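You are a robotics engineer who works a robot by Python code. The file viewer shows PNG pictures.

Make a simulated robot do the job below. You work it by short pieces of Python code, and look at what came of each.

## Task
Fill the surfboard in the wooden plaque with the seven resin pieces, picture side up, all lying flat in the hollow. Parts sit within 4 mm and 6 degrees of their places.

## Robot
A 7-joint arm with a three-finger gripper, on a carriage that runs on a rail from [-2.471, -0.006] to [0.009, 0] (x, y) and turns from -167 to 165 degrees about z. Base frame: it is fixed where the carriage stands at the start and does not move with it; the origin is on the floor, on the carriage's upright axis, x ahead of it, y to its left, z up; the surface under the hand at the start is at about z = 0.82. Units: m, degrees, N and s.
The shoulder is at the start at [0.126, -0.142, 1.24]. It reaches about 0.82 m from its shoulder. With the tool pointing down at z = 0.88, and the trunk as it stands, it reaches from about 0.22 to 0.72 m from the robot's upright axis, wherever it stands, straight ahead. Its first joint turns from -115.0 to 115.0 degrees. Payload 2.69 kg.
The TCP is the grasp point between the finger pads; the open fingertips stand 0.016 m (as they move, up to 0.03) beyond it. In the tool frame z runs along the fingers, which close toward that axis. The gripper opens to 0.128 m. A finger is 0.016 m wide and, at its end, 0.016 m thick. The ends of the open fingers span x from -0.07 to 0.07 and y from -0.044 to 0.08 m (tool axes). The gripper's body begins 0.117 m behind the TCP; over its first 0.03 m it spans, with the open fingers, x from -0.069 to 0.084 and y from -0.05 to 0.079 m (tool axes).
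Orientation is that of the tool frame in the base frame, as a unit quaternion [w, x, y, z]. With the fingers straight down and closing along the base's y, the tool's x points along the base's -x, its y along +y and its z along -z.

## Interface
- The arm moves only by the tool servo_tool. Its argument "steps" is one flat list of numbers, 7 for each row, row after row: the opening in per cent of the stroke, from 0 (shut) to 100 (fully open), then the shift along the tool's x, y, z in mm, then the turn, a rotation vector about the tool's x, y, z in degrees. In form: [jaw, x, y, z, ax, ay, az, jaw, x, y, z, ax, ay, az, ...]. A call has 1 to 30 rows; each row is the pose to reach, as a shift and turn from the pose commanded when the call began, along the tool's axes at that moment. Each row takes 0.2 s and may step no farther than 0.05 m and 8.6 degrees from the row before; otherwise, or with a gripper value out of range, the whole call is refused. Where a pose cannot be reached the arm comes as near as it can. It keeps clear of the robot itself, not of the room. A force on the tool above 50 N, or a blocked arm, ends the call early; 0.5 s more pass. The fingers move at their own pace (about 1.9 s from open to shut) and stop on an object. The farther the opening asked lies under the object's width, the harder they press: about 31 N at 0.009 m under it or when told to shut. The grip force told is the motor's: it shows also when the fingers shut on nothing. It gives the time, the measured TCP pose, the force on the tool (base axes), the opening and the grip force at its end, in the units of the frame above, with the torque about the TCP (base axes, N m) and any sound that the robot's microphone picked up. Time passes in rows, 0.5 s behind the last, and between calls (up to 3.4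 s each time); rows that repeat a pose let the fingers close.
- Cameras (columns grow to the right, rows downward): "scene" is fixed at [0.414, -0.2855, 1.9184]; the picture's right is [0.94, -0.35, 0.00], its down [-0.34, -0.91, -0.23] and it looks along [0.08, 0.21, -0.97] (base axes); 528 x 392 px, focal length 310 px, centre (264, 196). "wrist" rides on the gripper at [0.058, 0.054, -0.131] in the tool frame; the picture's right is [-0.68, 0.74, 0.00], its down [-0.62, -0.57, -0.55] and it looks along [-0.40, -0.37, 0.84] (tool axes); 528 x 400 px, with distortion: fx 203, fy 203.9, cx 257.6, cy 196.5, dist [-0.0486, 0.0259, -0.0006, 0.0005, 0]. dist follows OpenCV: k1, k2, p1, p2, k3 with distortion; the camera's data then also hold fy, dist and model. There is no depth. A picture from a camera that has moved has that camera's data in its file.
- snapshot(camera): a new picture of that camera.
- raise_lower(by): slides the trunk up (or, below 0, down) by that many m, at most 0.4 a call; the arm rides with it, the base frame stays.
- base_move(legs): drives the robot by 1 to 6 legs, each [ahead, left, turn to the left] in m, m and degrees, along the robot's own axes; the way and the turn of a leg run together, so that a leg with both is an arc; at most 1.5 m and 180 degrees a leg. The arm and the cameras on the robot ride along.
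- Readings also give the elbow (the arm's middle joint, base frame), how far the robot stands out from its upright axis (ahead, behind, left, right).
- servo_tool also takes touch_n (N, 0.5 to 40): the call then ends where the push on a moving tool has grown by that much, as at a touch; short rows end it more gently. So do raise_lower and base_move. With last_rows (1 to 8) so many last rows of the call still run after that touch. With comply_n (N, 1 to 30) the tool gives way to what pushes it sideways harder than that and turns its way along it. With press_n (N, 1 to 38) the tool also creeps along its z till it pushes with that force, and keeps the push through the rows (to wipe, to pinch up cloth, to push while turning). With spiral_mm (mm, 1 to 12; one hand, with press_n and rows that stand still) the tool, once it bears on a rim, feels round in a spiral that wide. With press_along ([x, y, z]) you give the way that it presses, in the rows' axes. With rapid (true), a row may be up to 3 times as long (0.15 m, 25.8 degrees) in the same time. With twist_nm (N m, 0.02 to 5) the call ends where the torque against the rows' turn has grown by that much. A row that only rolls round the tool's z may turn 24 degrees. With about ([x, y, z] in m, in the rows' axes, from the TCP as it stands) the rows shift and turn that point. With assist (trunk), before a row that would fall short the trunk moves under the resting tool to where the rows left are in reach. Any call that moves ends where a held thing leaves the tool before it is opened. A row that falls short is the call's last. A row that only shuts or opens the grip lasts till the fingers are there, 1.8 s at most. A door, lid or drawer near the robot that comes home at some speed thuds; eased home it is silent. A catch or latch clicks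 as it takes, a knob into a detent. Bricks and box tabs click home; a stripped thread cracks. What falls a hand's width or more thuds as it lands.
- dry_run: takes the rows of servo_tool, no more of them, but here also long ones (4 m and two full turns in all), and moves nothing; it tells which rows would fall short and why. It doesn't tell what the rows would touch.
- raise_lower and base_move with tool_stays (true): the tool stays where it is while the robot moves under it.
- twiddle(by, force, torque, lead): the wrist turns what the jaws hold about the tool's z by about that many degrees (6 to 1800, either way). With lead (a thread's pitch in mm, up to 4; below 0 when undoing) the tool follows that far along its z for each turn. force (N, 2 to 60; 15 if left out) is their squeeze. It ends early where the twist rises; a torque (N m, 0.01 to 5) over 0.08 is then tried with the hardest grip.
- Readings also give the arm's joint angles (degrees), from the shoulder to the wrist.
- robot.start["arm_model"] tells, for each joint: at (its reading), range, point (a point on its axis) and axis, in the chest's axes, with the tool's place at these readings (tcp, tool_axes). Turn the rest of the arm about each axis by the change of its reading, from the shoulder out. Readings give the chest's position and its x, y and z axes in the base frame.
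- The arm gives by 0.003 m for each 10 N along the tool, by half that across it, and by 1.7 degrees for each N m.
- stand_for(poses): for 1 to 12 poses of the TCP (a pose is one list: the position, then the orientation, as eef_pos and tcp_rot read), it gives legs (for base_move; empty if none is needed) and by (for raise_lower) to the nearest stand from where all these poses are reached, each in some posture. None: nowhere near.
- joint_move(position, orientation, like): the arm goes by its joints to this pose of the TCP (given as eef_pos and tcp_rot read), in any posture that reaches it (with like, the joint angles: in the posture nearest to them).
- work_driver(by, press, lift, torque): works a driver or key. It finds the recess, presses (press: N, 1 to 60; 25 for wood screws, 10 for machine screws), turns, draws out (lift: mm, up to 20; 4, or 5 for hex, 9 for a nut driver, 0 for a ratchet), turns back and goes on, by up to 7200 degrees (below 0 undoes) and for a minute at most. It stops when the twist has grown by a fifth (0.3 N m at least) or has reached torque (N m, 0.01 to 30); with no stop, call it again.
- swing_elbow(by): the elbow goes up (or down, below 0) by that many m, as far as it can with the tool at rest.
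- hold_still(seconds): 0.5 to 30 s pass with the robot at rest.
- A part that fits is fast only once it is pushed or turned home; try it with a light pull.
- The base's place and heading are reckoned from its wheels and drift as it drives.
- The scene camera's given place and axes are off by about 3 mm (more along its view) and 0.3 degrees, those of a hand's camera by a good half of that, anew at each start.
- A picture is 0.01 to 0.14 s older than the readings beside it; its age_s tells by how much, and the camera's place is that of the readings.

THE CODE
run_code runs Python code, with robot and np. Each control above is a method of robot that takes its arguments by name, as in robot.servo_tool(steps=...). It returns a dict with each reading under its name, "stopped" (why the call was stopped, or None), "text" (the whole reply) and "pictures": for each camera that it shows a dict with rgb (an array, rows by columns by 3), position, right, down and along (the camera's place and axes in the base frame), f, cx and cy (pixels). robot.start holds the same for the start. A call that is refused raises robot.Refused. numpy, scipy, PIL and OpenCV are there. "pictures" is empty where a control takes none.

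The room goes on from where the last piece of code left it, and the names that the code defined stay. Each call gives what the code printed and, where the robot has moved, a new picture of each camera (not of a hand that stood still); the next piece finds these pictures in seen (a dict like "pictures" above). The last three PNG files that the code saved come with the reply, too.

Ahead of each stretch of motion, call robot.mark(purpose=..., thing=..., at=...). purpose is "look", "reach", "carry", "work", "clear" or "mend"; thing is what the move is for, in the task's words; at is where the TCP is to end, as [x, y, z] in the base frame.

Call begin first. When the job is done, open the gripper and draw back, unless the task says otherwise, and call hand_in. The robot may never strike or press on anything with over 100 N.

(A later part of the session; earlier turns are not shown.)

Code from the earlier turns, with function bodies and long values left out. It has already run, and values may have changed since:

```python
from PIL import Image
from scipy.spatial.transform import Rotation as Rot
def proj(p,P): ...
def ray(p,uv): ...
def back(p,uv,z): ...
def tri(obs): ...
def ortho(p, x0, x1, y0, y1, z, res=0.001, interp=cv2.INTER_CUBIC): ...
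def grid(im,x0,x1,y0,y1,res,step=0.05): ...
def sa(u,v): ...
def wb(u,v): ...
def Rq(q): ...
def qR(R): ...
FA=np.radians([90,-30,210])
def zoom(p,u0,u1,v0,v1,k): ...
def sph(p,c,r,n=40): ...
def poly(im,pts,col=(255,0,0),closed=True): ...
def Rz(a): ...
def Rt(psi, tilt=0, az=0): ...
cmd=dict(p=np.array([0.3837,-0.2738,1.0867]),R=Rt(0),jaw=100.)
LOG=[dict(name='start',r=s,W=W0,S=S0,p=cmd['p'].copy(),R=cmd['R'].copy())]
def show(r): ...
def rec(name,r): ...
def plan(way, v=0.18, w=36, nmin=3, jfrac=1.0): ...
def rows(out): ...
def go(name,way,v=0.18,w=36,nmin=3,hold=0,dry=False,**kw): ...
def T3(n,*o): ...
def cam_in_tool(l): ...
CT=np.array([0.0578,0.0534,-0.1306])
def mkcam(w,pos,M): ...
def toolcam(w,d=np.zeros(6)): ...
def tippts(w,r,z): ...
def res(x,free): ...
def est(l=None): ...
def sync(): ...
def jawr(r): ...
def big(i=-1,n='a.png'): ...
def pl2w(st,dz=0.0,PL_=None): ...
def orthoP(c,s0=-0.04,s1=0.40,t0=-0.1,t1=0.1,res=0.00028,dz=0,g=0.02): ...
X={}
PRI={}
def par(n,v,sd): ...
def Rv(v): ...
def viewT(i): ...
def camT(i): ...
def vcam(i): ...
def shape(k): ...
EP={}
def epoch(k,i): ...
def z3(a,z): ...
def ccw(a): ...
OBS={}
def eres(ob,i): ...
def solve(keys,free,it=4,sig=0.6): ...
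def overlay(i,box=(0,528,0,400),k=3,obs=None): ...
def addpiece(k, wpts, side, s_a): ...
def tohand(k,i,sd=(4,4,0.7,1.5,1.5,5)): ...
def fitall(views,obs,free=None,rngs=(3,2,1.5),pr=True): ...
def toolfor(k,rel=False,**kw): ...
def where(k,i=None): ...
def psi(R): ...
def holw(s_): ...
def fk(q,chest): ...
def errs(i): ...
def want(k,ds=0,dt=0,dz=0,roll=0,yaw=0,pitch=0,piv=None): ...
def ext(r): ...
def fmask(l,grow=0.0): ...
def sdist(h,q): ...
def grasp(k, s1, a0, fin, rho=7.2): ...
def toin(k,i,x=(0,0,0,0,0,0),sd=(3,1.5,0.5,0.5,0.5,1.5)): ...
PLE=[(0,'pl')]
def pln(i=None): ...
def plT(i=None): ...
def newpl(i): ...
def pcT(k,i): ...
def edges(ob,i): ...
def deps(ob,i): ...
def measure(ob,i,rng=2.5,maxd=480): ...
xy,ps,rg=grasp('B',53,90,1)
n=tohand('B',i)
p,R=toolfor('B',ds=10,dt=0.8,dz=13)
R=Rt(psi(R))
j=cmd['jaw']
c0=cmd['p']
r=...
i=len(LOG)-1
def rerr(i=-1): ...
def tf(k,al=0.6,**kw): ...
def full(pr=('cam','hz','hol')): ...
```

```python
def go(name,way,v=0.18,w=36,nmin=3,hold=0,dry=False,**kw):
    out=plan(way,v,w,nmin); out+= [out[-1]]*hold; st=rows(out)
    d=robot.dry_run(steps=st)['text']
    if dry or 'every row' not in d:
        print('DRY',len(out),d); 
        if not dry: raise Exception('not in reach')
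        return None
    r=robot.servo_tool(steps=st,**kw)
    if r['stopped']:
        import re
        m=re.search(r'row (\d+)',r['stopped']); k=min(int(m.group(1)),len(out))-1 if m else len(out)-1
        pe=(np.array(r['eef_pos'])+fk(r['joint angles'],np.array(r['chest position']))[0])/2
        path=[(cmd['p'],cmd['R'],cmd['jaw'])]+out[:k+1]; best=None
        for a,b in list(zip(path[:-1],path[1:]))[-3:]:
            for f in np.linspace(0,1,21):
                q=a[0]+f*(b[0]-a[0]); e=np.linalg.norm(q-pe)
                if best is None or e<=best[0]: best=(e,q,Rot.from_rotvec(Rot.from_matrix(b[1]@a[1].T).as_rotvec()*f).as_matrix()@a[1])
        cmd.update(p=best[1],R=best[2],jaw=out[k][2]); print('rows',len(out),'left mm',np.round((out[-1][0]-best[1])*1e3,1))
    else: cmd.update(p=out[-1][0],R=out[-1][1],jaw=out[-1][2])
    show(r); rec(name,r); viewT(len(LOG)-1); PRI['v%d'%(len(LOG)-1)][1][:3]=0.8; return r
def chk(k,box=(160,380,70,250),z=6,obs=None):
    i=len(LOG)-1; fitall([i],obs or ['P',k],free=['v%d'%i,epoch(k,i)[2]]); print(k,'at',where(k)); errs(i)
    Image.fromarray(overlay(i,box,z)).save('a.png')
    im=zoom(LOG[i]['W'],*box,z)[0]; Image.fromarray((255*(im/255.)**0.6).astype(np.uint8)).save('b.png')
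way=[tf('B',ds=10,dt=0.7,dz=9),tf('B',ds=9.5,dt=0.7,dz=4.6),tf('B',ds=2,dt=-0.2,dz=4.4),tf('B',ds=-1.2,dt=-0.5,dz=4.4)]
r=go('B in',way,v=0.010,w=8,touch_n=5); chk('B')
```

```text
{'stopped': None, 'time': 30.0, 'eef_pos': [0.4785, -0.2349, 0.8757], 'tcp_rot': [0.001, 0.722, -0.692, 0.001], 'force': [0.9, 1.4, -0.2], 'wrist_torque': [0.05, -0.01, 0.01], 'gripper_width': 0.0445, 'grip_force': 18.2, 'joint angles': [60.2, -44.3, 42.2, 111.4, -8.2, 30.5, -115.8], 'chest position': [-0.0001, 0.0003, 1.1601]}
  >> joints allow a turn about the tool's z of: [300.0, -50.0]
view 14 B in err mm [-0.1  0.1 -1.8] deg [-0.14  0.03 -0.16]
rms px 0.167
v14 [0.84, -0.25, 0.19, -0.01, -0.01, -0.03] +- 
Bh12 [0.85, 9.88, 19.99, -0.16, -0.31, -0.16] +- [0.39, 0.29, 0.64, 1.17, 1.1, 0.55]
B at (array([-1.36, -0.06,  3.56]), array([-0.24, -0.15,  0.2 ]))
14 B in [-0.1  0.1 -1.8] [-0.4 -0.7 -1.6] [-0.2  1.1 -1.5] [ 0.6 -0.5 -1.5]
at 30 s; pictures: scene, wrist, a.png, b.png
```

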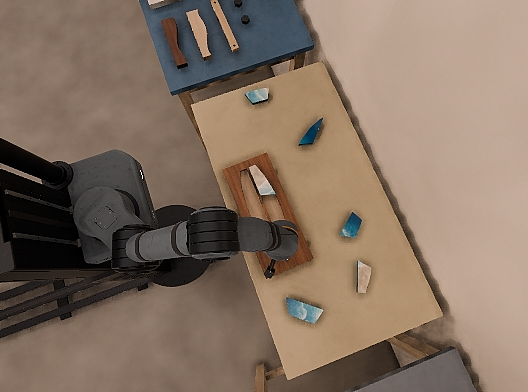

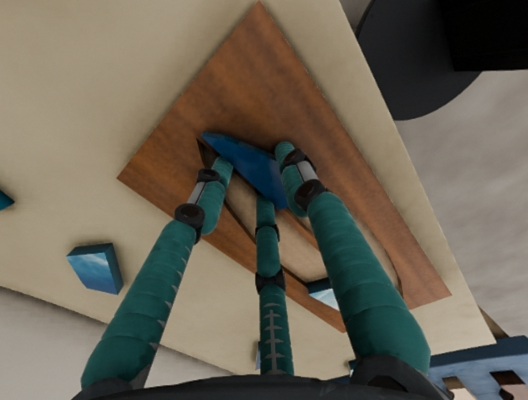

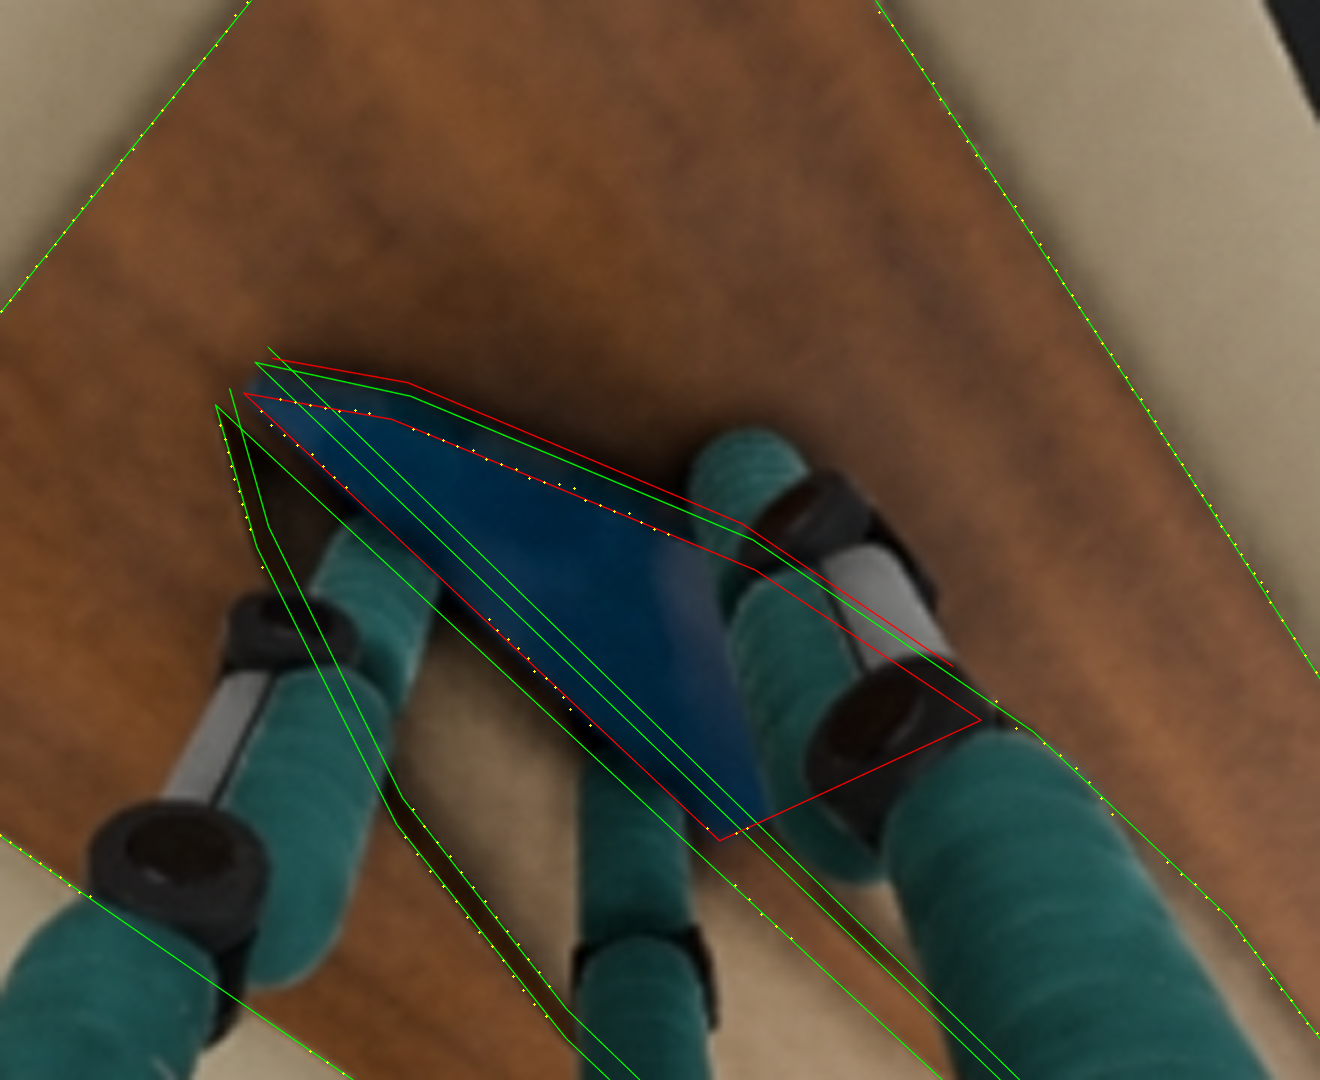

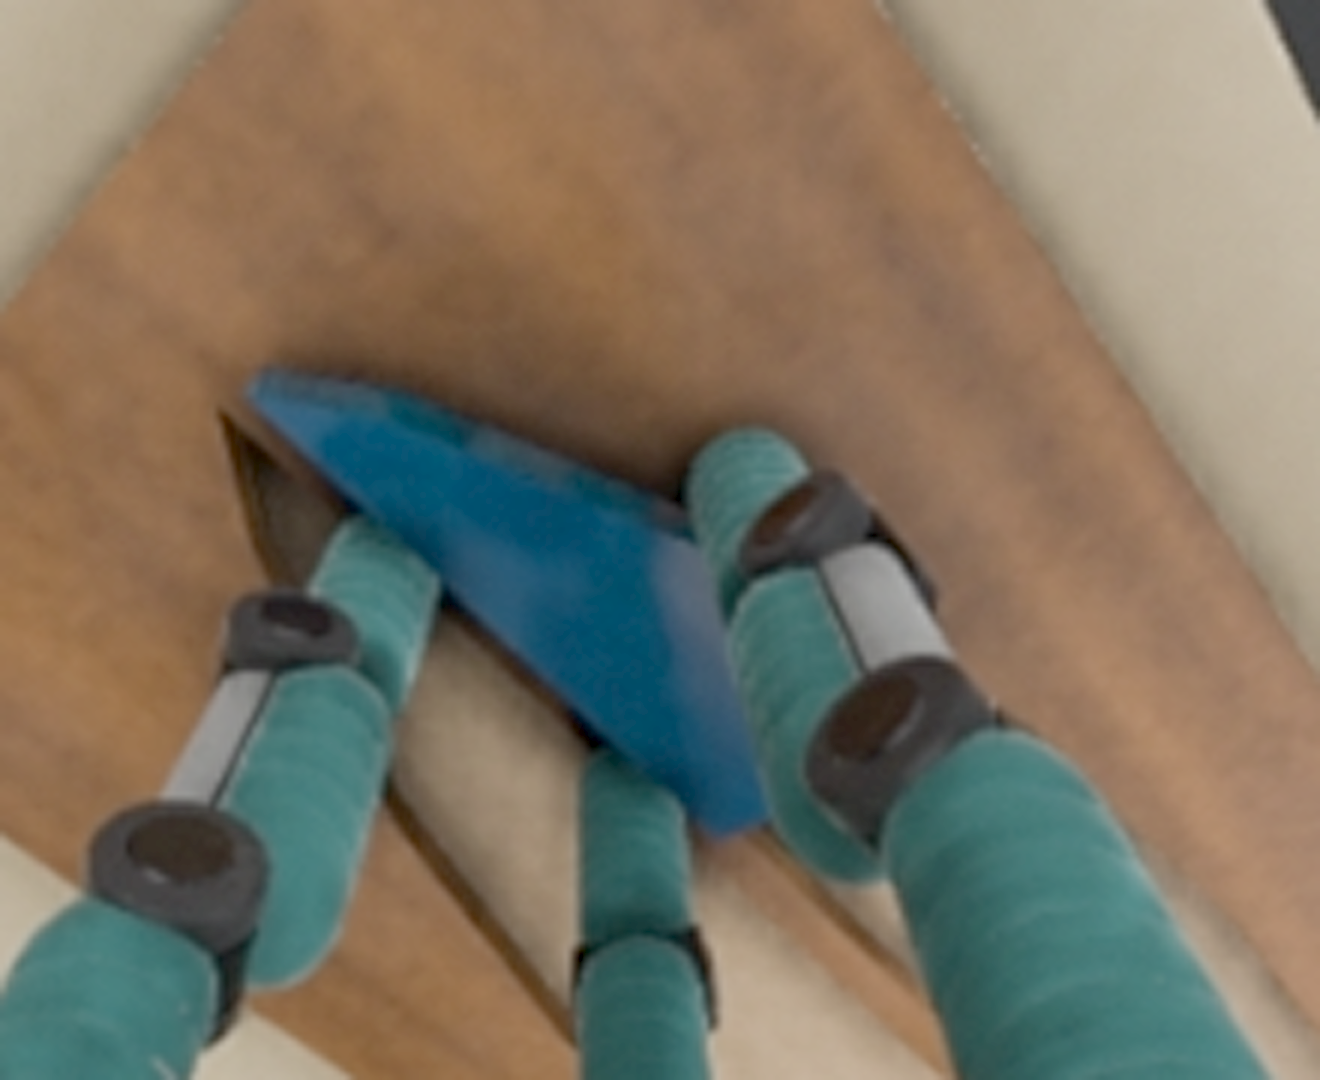

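```python
u=np.array([741.5-818,78.5-161.]);u/=np.linalg.norm(u);v_=np.array([-u[1],u[0]]);o_=np.array([818,161.])
addpiece('C',[o_,(741.5,78.5),(690.5,92),o_+116*u-44.6*v_,o_+61*u-31.7*v_,o_+15*u-11.2*v_],-1,0)
fitall(range(len(LOG)),['C'],free=['shC','C0'])
xy,ps,rg=grasp('C',103,75,2)
for tilt in (0,1,2,3,4):
    for z in (0.859,0.89):
        print(tilt,z,end=' ');go('t',[([*xy,z],Rt(ps,tilt,9),70)],v=0.2,dry=True)
Image.fromarray(overlay(10,(180,300,250,330),8)).save('a.png');Image.fromarray(overlay(3,(250,430,0,90),8)).save('b.png')
```

```text
C [[0.0, -5.0], [112.5, -5.0], [137.3, -51.6], [116.0, -49.6], [61.0, -36.7], [15.0, -16.2]] -132.83892051177364
rms px 0.556
shC [0.0, -5.0, 112.76, -5.0, 137.51, -53.21, 115.59, -50.44, 61.21, -39.19, 14.66, -16.97] +- 
C0 [752.37, 121.73, -132.33] +- [0.76, 0.84, 0.18]
C fingers [[103.0, 2.2], [60.7, -46.4], [124.0, -58.8]] r 37.2 a 79.0 xy [0.7322 0.11  ] psi 96.7 psi end -38.8 jaw 46.4 3.541985464442343e-28
0 0.859 DRY 12 every row is in reach
0 0.89 DRY 12 every row is in reach
1 0.859 DRY 12 every row is in reach
1 0.89 DRY 12 every row is in reach
2 0.859 DRY 12 every row is in reach
2 0.89 DRY 12 every row is in reach
3 0.859 DRY 12 every row is in reach
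3 0.89 DRY 12 every row is in reach
4 0.859 DRY 12 every row is in reach
4 0.89 DRY 12 every row is in reach
at 30 s; pictures: scene, wrist, a.png, b.png
```

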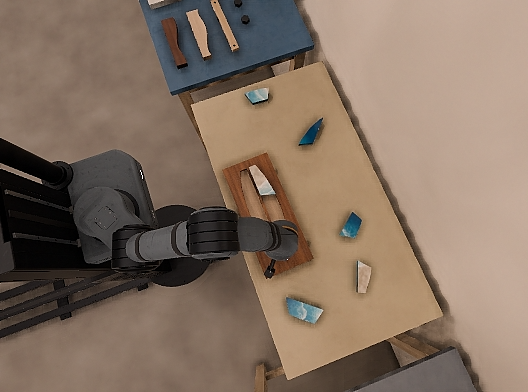

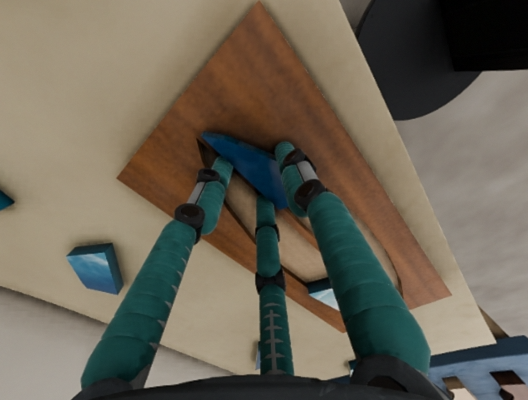

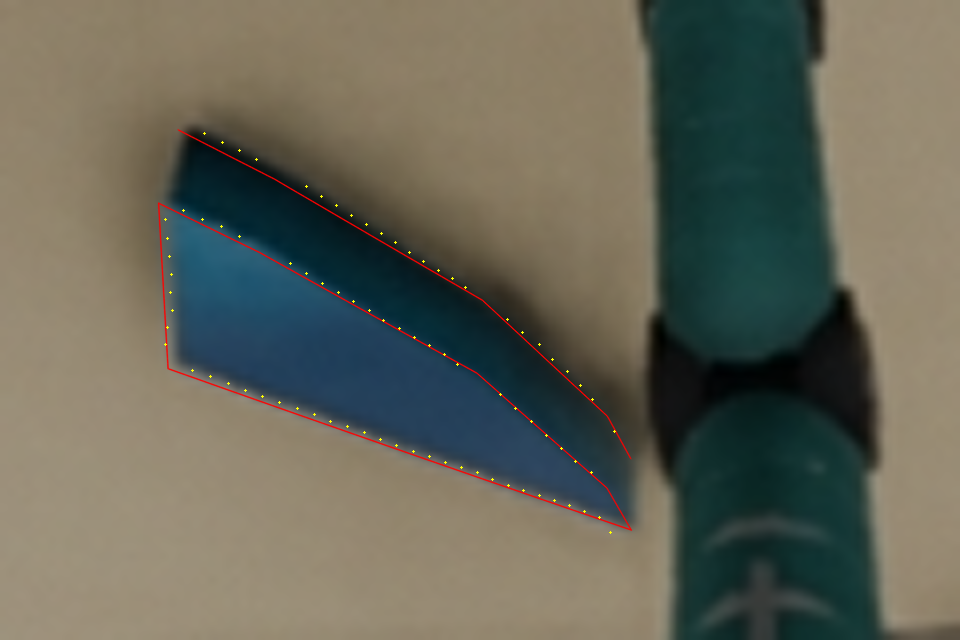

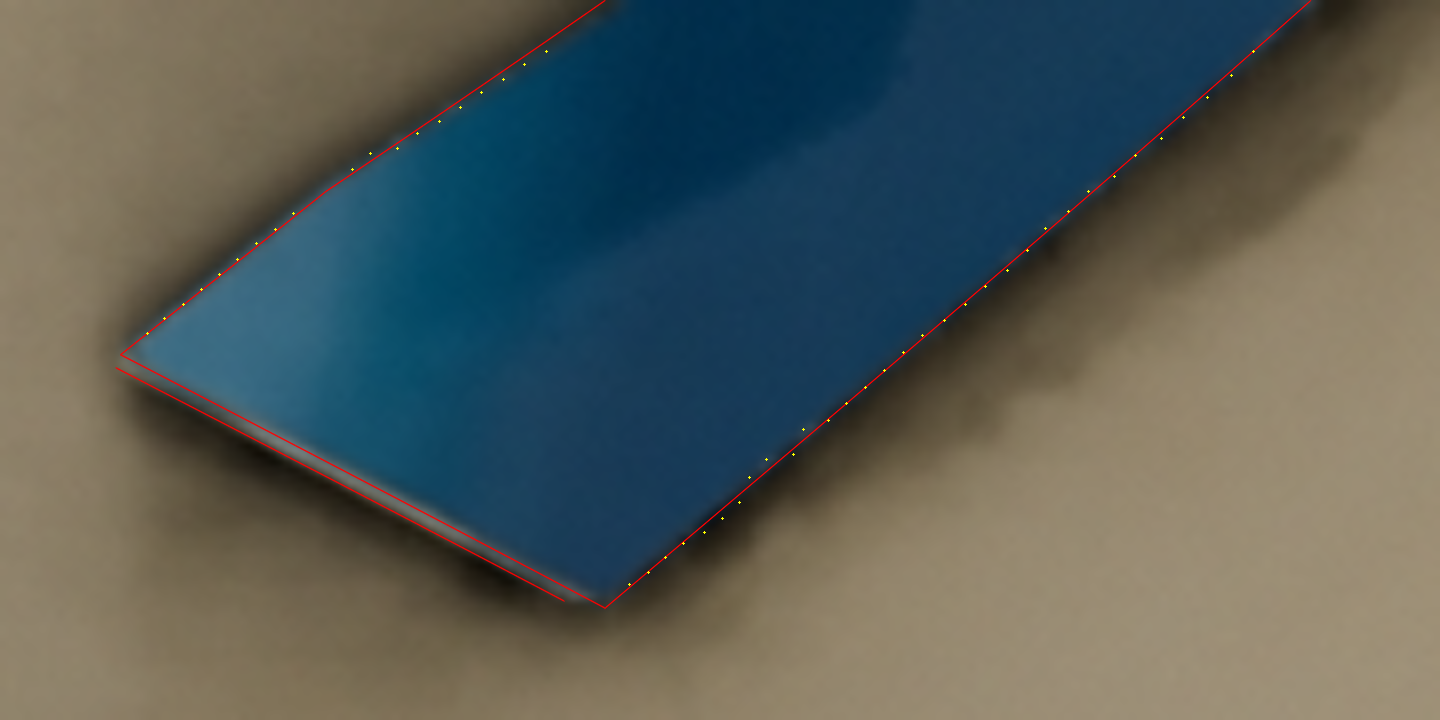

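```python
robot.mark(purpose='clear',thing='short nose resin piece',at=[float(v) for v in cmd['p']+[0,0,0.03]])
r=go('B open',[(cmd['p'],cmd['R'],46)],nmin=1); nB=toin('B',len(LOG)-1,(-1.2,-0.3,0,0,0,0))
fitall([len(LOG)-1],['P','B'],free=['v%d'%(len(LOG)-1),nB])
robot.mark(purpose='reach',thing='long nose resin piece',at=[float(xy[0]),float(xy[1]),0.859])
r=go('C hover',[(cmd['p']+[0,0,0.028],cmd['R'],46),([0.53,-0.17,0.925],Rt(94),66),([xy[0]-0.025,xy[1]-0.03,0.91],Rt(ps,1,9),66),([*xy,0.888],Rt(ps,1,9),66)],v=0.17,hold=1)
full(('cam','hz','shC'))
Image.fromarray(overlay(len(LOG)-1)).save('a.png'); Image.fromarray(overlay(len(LOG)-2,(160,380,70,250),5)).save('b.png')
```

```text
{'stopped': None, 'time': 31.2, 'eef_pos': [0.4785, -0.2349, 0.8757], 'tcp_rot': [0.001, 0.722, -0.692, 0.001], 'force': [0.2, -0.1, -0.3], 'wrist_torque': [-0.01, -0.02, 0.01], 'gripper_width': 0.059, 'grip_force': 0.0, 'joint angles': [60.2, -44.3, 42.2, 111.4, -8.2, 30.6, -115.8], 'chest position': [-0.0001, 0.0003, 1.1601]}
  >> mean force: [-0.03, -0.05, -0.14]
  >> joints allow a turn about the tool's z of: [300.0, -50.0]
view 15 B open err mm [-0.1  0.1 -1.8] deg [-0.14  0.03 -0.16]
rms px 0.163
v15 [0.86, -0.26, 0.15, -0.01, -0.01, -0.04] +- 
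Bi15 [-0.56, -0.72, 0.71, -0.28, -0.53, 0.34] +- [0.3, 0.21, 0.43, 0.47, 0.46, 0.28]
{'stopped': None, 'time': 35.0, 'eef_pos': [0.7329, 0.1102, 0.8872], 'tcp_rot': [-0.004, 0.745, -0.667, 0.004], 'force': [-0.2, -0.3, -0.2], 'wrist_torque': [-0.01, -0.01, 0.02], 'gripper_width': 0.084, 'grip_force': 0.0, 'joint angles': [-2.7, -8.5, 76.9, 27.6, -26.3, 89.0, -111.2], 'chest position': [-0.0002, 0.0003, 1.1601]}
  >> joints allow a turn about the tool's z of: [290.0, -60.0]
view 16 C hover err mm [ 0.7  0.2 -0.8] deg [-0.12  0.34 -0.33]
cam [0.92, 0.73, 1.72, 0.07, -0.28, 0.02]
hz [820.34, 16.02, 7.55]
shC [-0.0, -5.0, 112.81, -5.0, 138.0, -52.7, 115.55, -50.07, 60.88, -36.88, 15.04, -16.06]
pl [492.85, -287.65, 844.04, 92.15]
pl8 [492.17, -287.77, 844.26, 92.08]
v16 [0.38, -0.29, 0.33, -0.02, -0.0, -0.02]
Di9 [0.04, 0.73, 1.36, -0.63, -0.11, 0.01]
Bi15 [-0.53, -0.7, 0.74, -0.29, -0.55, 0.34]
C0 [752.13, 122.52, -132.76]
at 35 s; pictures: scene, wrist, a.png, b.png
```

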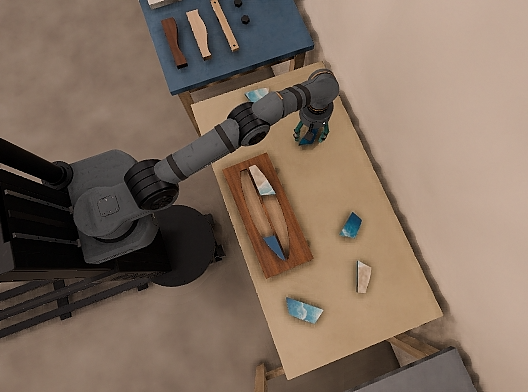

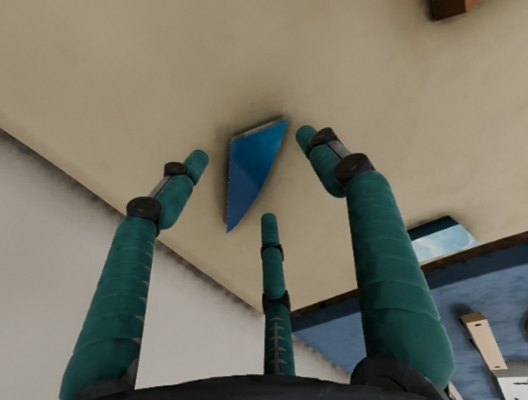

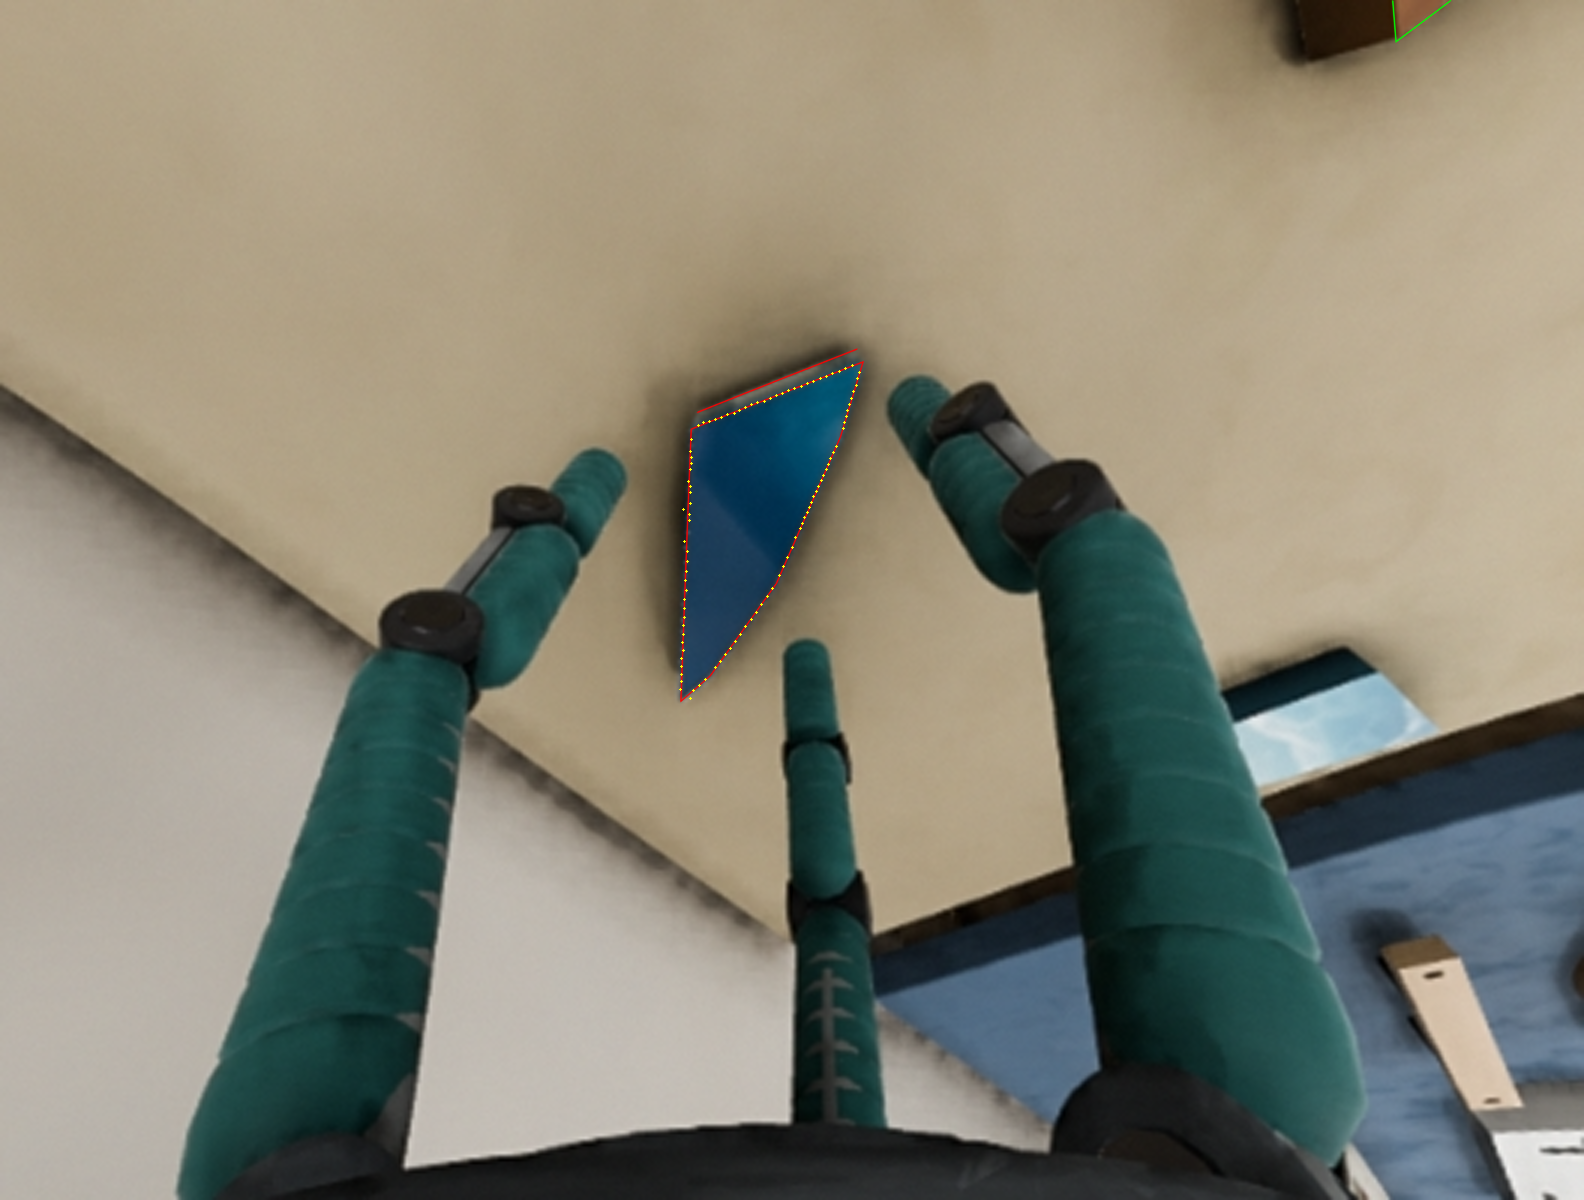

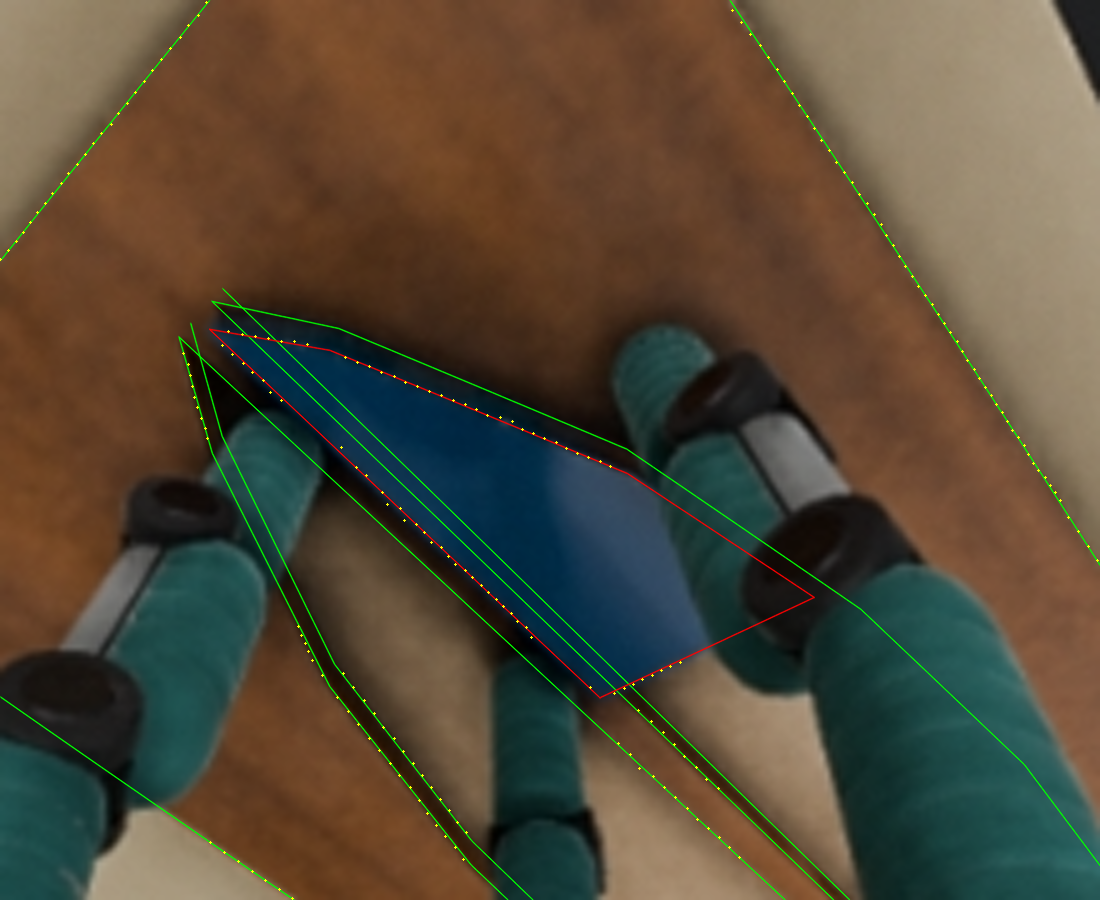

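```python
xy,ps,rg=grasp('C',104,75,2)
r=go('C down',[([*xy,0.8582],Rt(ps,0.8,9),62)],v=0.05,touch_n=5)
if not r['stopped']:
    r=go('C grip',[(cmd['p'],cmd['R'],jawr(rg)-3.5)],nmin=1)
n=tohand('C',len(LOG)-1); chk('C',obs=['C'])
pp,Rp=pcT('C',len(LOG)-1); pt,R_=viewT(len(LOG)-1); rr=r['gripper_width']*500+7.55
print([np.round(Rp.T@(pt+R_@[rr*np.cos(a),rr*np.sin(a),ext(rr/1000)*1000]-pp),1) for a in FA])
```

```text
C fingers [[104.0, 2.2], [61.2, -44.3], [122.9, -58.2]] r 36.5 a 77.4 xy [0.7325 0.1102] psi 94.6 psi end -40.4 jaw 45.3 7.853039142810886e-21
{'stopped': None, 'time': 36.8, 'eef_pos': [0.7321, 0.1096, 0.856], 'tcp_rot': [-0.004, 0.736, -0.677, 0.004], 'force': [0.3, -0.8, 0.2], 'wrist_torque': [0.01, 0.01, 0.01], 'gripper_width': 0.0793, 'grip_force': 0.1, 'joint angles': [-3.1, -8.2, 80.7, 26.6, -25.0, 85.5, -108.3], 'chest position': [-0.0, 0.0004, 1.1601]}
  >> joints allow a turn about the tool's z of: [290.0, -60.0]
view 17 C down err mm [-0.4 -0.6 -2.2] deg [-0.1   0.14  0.17]
{'stopped': None, 'time': 37.9, 'eef_pos': [0.7326, 0.1092, 0.8562], 'tcp_rot': [-0.004, 0.736, -0.677, 0.004], 'force': [-0.2, -0.4, 0.1], 'wrist_torque': [0.0, 0.03, 0.0], 'gripper_width': 0.058, 'grip_force': 13.2, 'joint angles': [-3.4, -7.6, 81.0, 26.0, -25.2, 86.0, -108.7], 'chest position': [-0.0001, 0.0003, 1.1601]}
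  >> mean force: [-0.05, -0.01, -0.11]
  >> joints allow a turn about the tool's z of: [290.0, -60.0]
view 18 C grip err mm [ 0.1 -1.  -2. ] deg [-0.1   0.14  0.17]
rms px 0.259
v18 [0.0, -0.0, 0.0, -0.0, -0.0, 0.0] +- 
Ch18 [-13.24, -24.25, 21.64, -1.98, -3.17, 133.32] +- [0.28, 0.32, 0.5, 1.32, 0.63, 0.17]
C at (array([ 328.17, -251.16,  -17.55]), array([  2.48,  -3.06, 135.95]))
18 C grip [ 0.1 -1.  -2. ] [ 0.1 -2.1 -1.8] [ 0.  -1.2 -2.5] [ 0.1 -1.6 -1.9]
[array([126.3, -59. , -13.9]), array([108.2,   1.6, -10.8]), array([ 64.8, -44.5,  -9.9])]
at 38 s; pictures: scene, wrist, a.png, b.png
```

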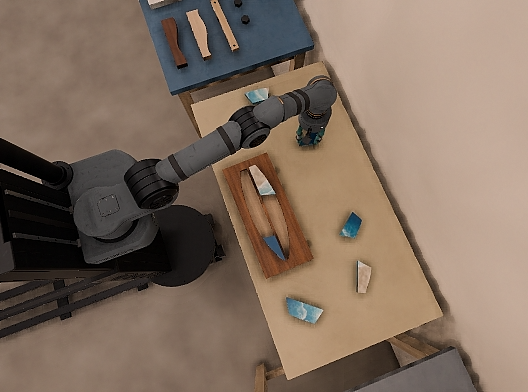

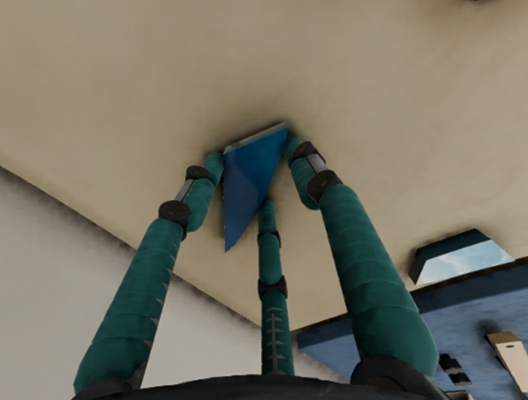

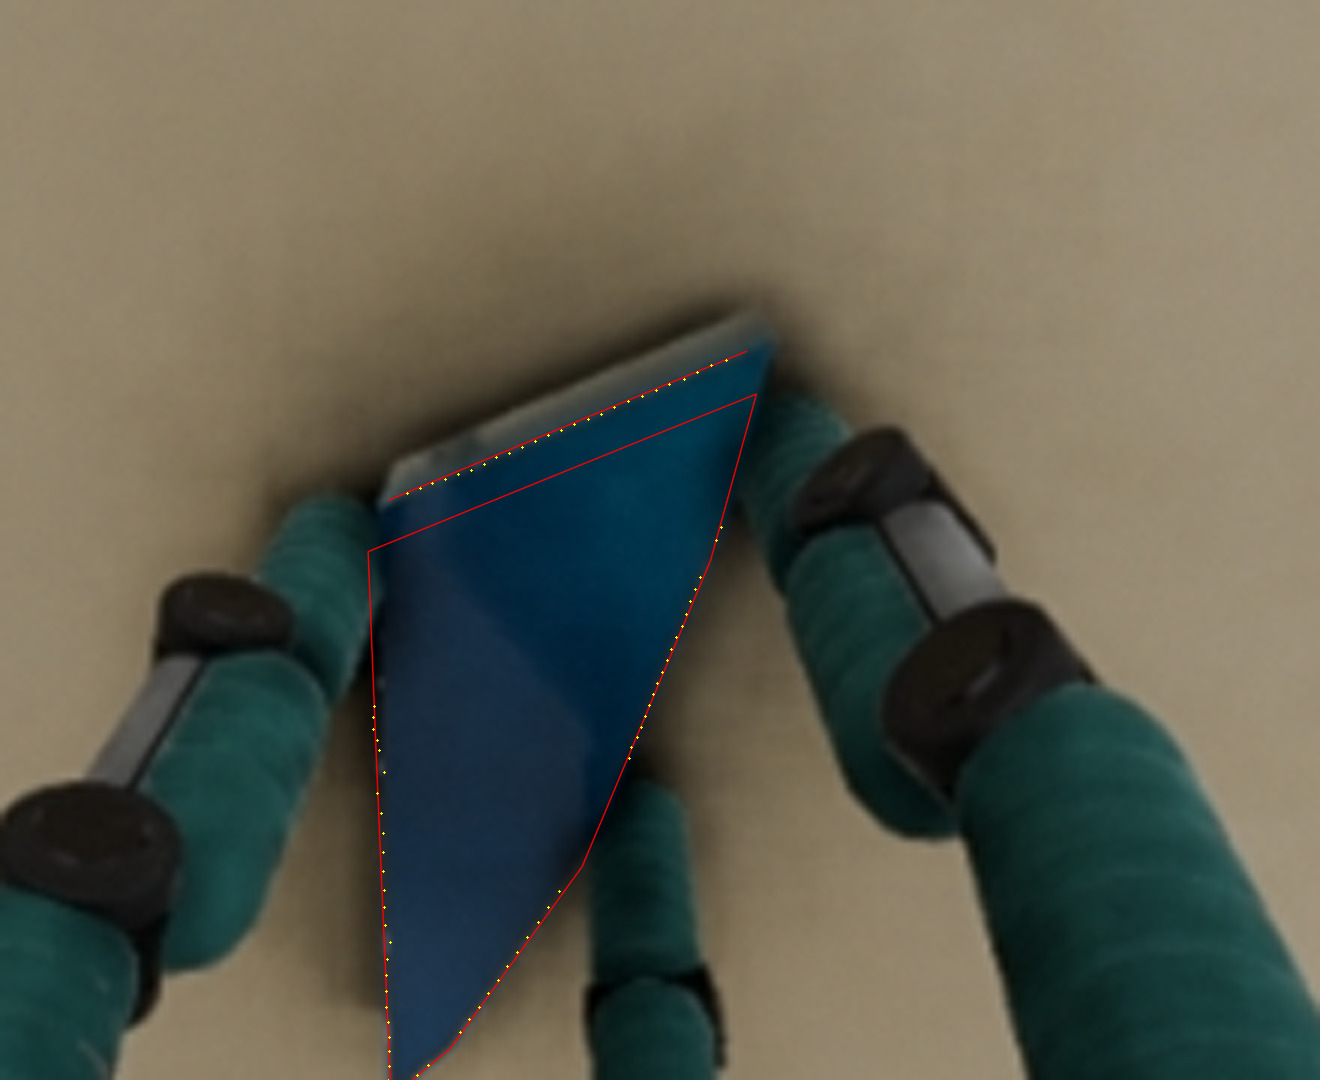

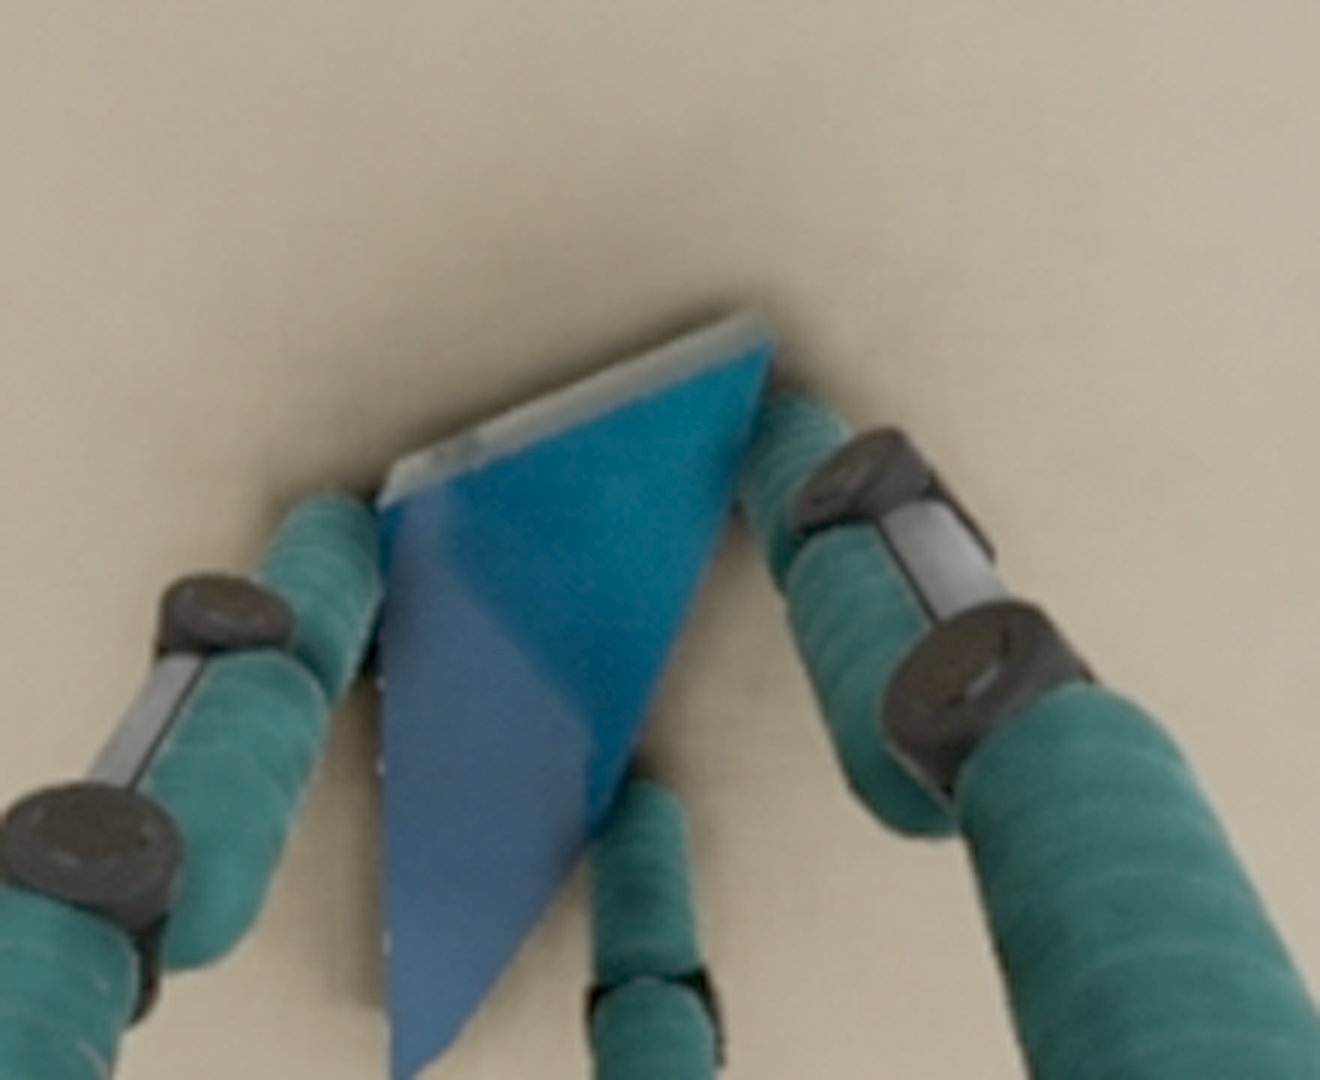

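```python
_measure=measure
def measure(ob,i,rng=2.5,maxd=480):
    _measure(ob,i,rng,maxd if ob=='P' else 330)
    if ob!='P' and (ob,i) in OBS:
        o=OBS[ob,i]; m=o[0]<len(shape(ob))
        if m.sum()>3: OBS[ob,i]=tuple(a[m] for a in o)
        else: OBS.pop((ob,i))
def multistart(k,i=None,d=3.5):
    i=len(LOG)-1 if i is None else i; n=epoch(k,i)[2]; best=None
    for dx in (-d,0,d):
        for dy in (-d,0,d):
            X[n][:]=PRI[n][0]; X[n][:2]+=[dx,dy]
            try: fitall([i],[k],free=[n],pr=False); sc=np.sum(np.exp(-(eres(k,i)/0.4)**2))
            except Exception: continue
            if best is None or sc>best[0]: best=(sc,X[n].copy())
    X[n][:]=best[1]
def tips(k):
    i=len(LOG)-1; pp,Rp=pcT(k,i); pt,R_=viewT(i); rr=LOG[i]['r']['gripper_width']*500+7.55
    print('tips',[np.round(Rp.T@(pt+R_@[rr*np.cos(a),rr*np.sin(a),ext(rr/1000)*1000]-pp),1).tolist() for a in FA])
multistart('C'); chk('C',(160,380,90,270),obs=['C']); tips('C'); print(PRI[n][0])
```

```text
numpy/_core/fromnumeric.py:3860: RuntimeWarning: Mean of empty slice.
  return _methods._mean(a, axis=axis, dtype=dtype,
numpy/_core/_methods.py:144: RuntimeWarning: invalid value encountered in scalar divide
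  ret = ret.dtype.type(ret / rcount)
rms px 0.122
v18 [0.0, 0.0, 0.0, -0.0, 0.0, -0.0] +- 
Ch18 [-9.93, -19.11, 19.83, -0.74, -0.34, 132.99] +- [0.2, 0.24, 0.52, 1.15, 0.56, 0.19]
C at (array([ 324.62, -246.16,  -15.8 ]), array([ -0.29,  -0.24, 135.67]))
18 C grip [ 0.1 -1.  -2. ] [ 0.1 -2.1 -1.8] [ 0.  -1.2 -2.5] [ 0.1 -1.6 -1.9]
tips [[121.0, -57.9, -12.3], [102.5, 2.6, -11.4], [59.4, -43.7, -11.8]]
[-12.20751559 -20.38790702  20.18892477  -0.47929056  -0.48769414
 132.48593853]
at 38 s; pictures: a.png, b.png
```

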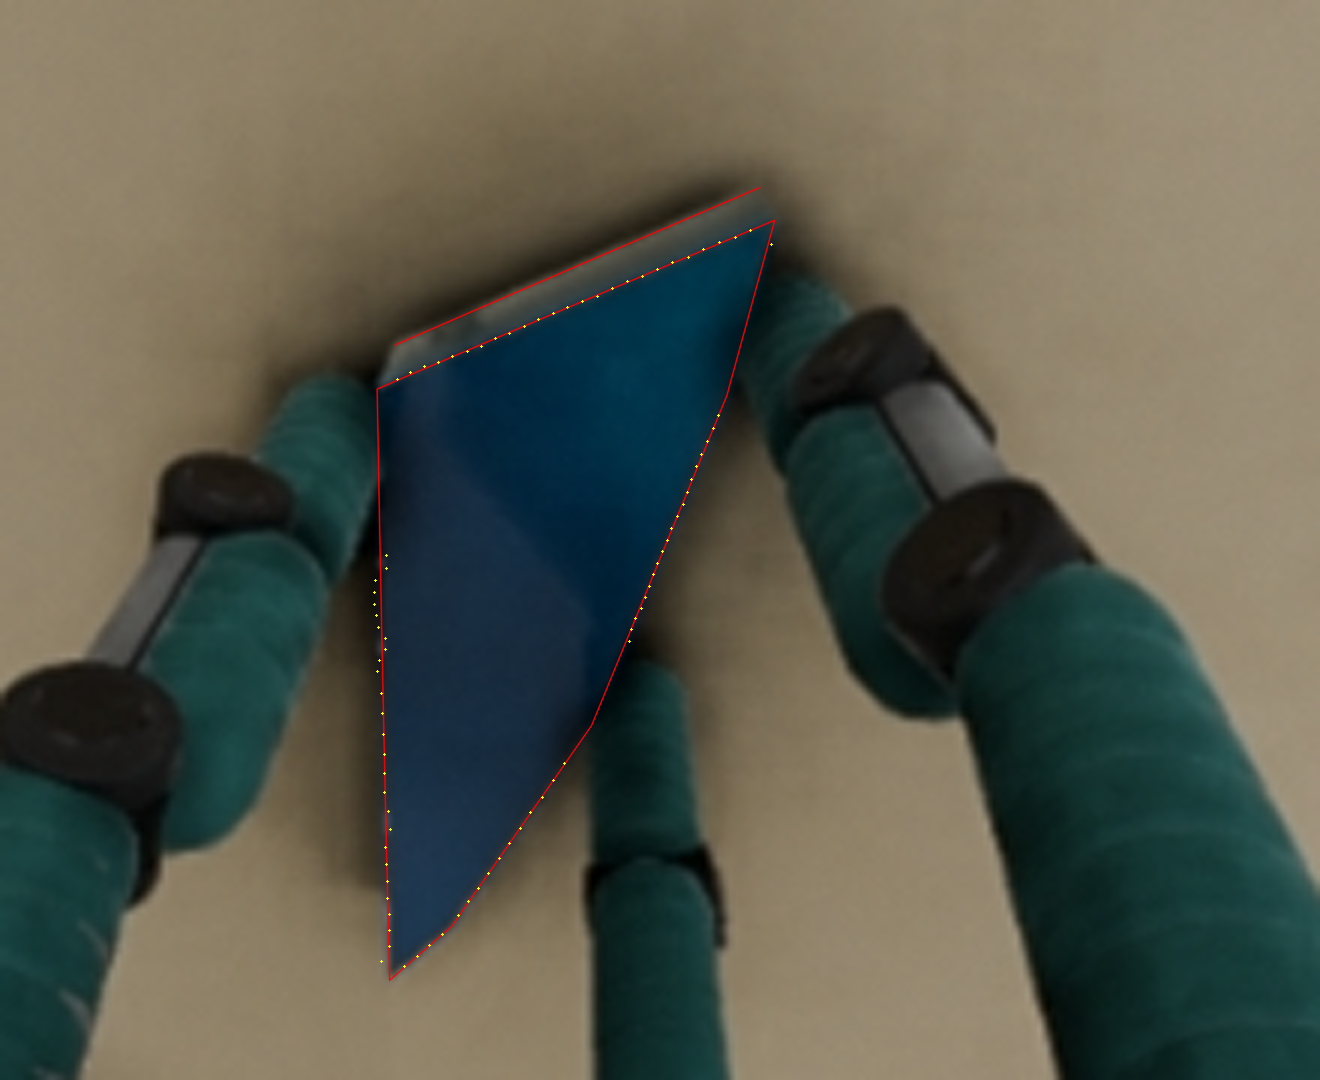

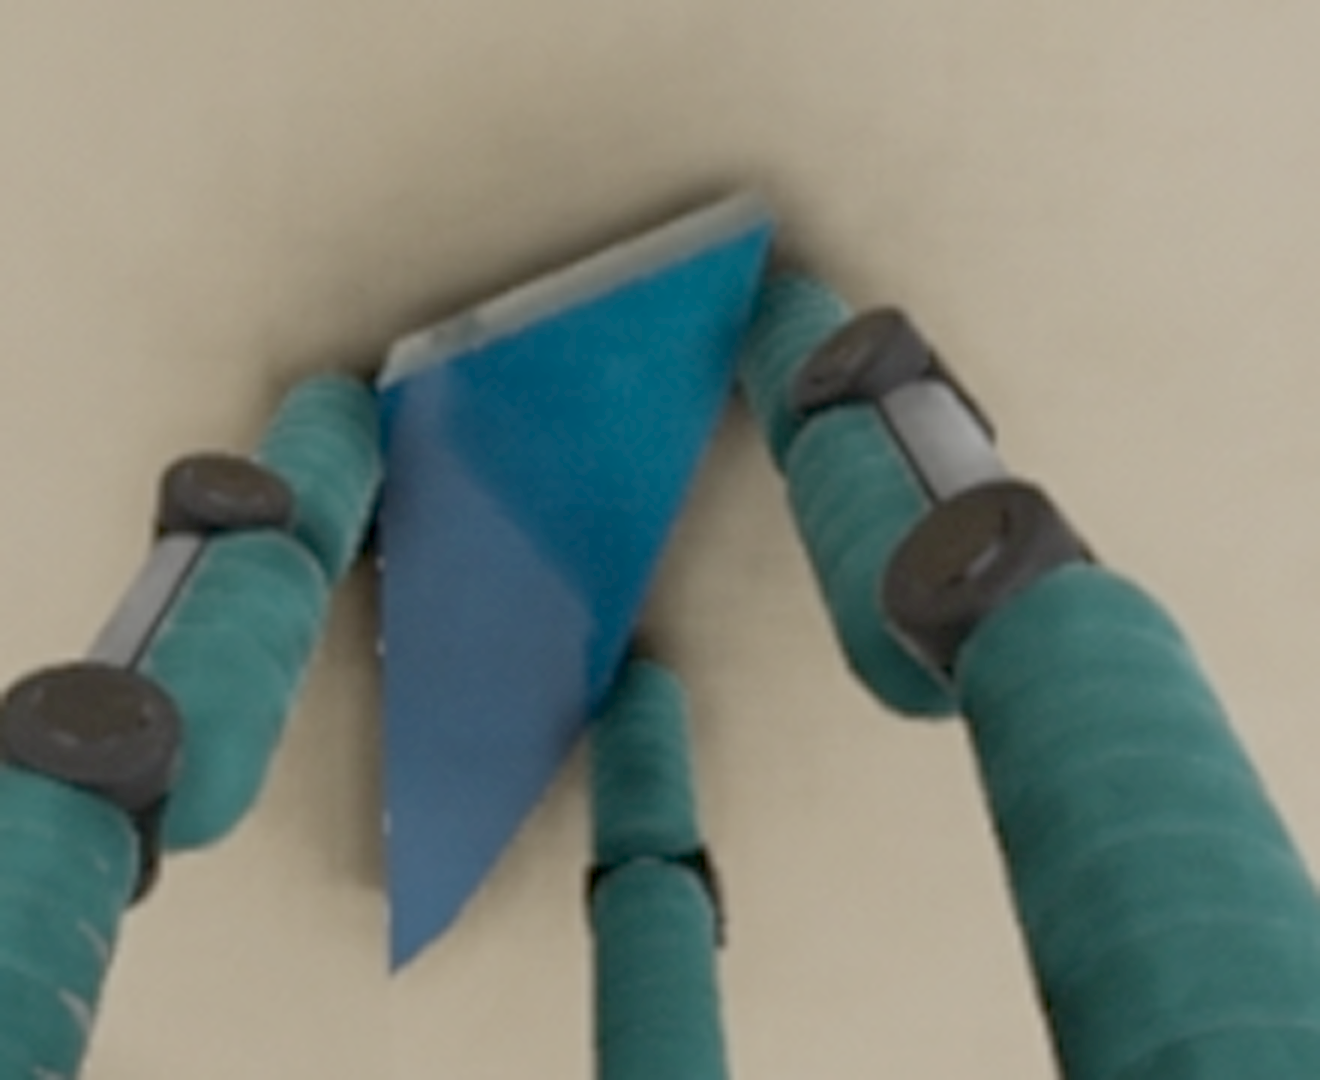

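```python
PRI[n][0][[0,1,5]]=X[n][[0,1,5]]; PRI[n][1][3:5]=0.7
p,R=toolfor('C',ds=14,dt=-0.4,dz=14); print(p,psi(R)); j=cmd['jaw']
robot.mark(purpose='carry',thing='long nose resin piece',at=[float(v) for v in toolfor('C',dz=4)[0]])
c0=cmd['p']
r=go('C carry',[(c0+[-0.008,-0.004,0.035],Rt(88),j),(c0+[-0.05,-0.05,0.06],Rt(62),j),(p+[0.012,0.012,0.025],R,j),(p+[0,0.0,0.005],R,j),(p,R,j)],v=0.17,w=39,hold=1)
full(('cam','hz','shC')); print(where('C'),rerr()); errs(len(LOG)-1)
Image.fromarray(overlay(len(LOG)-1)).save('a.png')
```

```text
[ 0.52198063 -0.17811126  0.88613798] -40.914498486625895
{'stopped': None, 'time': 42.8, 'eef_pos': [0.5215, -0.1785, 0.8838], 'tcp_rot': [-0.004, 0.349, 0.937, -0.005], 'force': [0.0, 0.7, -0.7], 'wrist_torque': [0.0, -0.02, 0.0], 'gripper_width': 0.058, 'grip_force': 12.9, 'joint angles': [42.4, -31.0, 41.3, 110.7, -9.4, 33.1, 21.8], 'chest position': [-0.0001, 0.0003, 1.1606]}
  >> joints allow a turn about the tool's z of: [160.0, -190.0]
view 19 C carry err mm [-0.5 -0.4 -2.3] deg [-0.01 -0.1   0.06]
cam [0.98, 0.62, 2.14, 0.08, -0.27, -0.0]
hz [819.93, 16.01, 7.56]
shC [-0.0, -5.0, 112.86, -5.0, 138.0, -52.65, 115.85, -50.07, 61.29, -37.17, 15.05, -16.18]
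pl [492.8, -287.69, 843.66, 92.17]
pl8 [492.28, -287.77, 844.26, 92.11]
v19 [0.1, 0.04, -0.09, -0.05, 0.15, 0.04]
Di9 [0.03, 0.7, 1.28, -0.64, -0.04, -0.03]
Bi15 [-0.7, -0.29, 1.6, -0.23, -0.1, 0.28]
Ch18 [-9.73, -19.06, 19.97, -0.45, -0.27, 132.84]
(array([14.12, -0.06, 11.78]), array([ 0.4 ,  0.09, -0.05])) [-0.00015474  0.00011013 -0.00236745]
19 C carry [-0.5 -0.4 -2.3] [-0.   0.2 -2.5] [ 0.1  0.5 -2.3] [-0.2 -0.  -2.5]
at 43 s; pictures: scene, wrist, a.png
```

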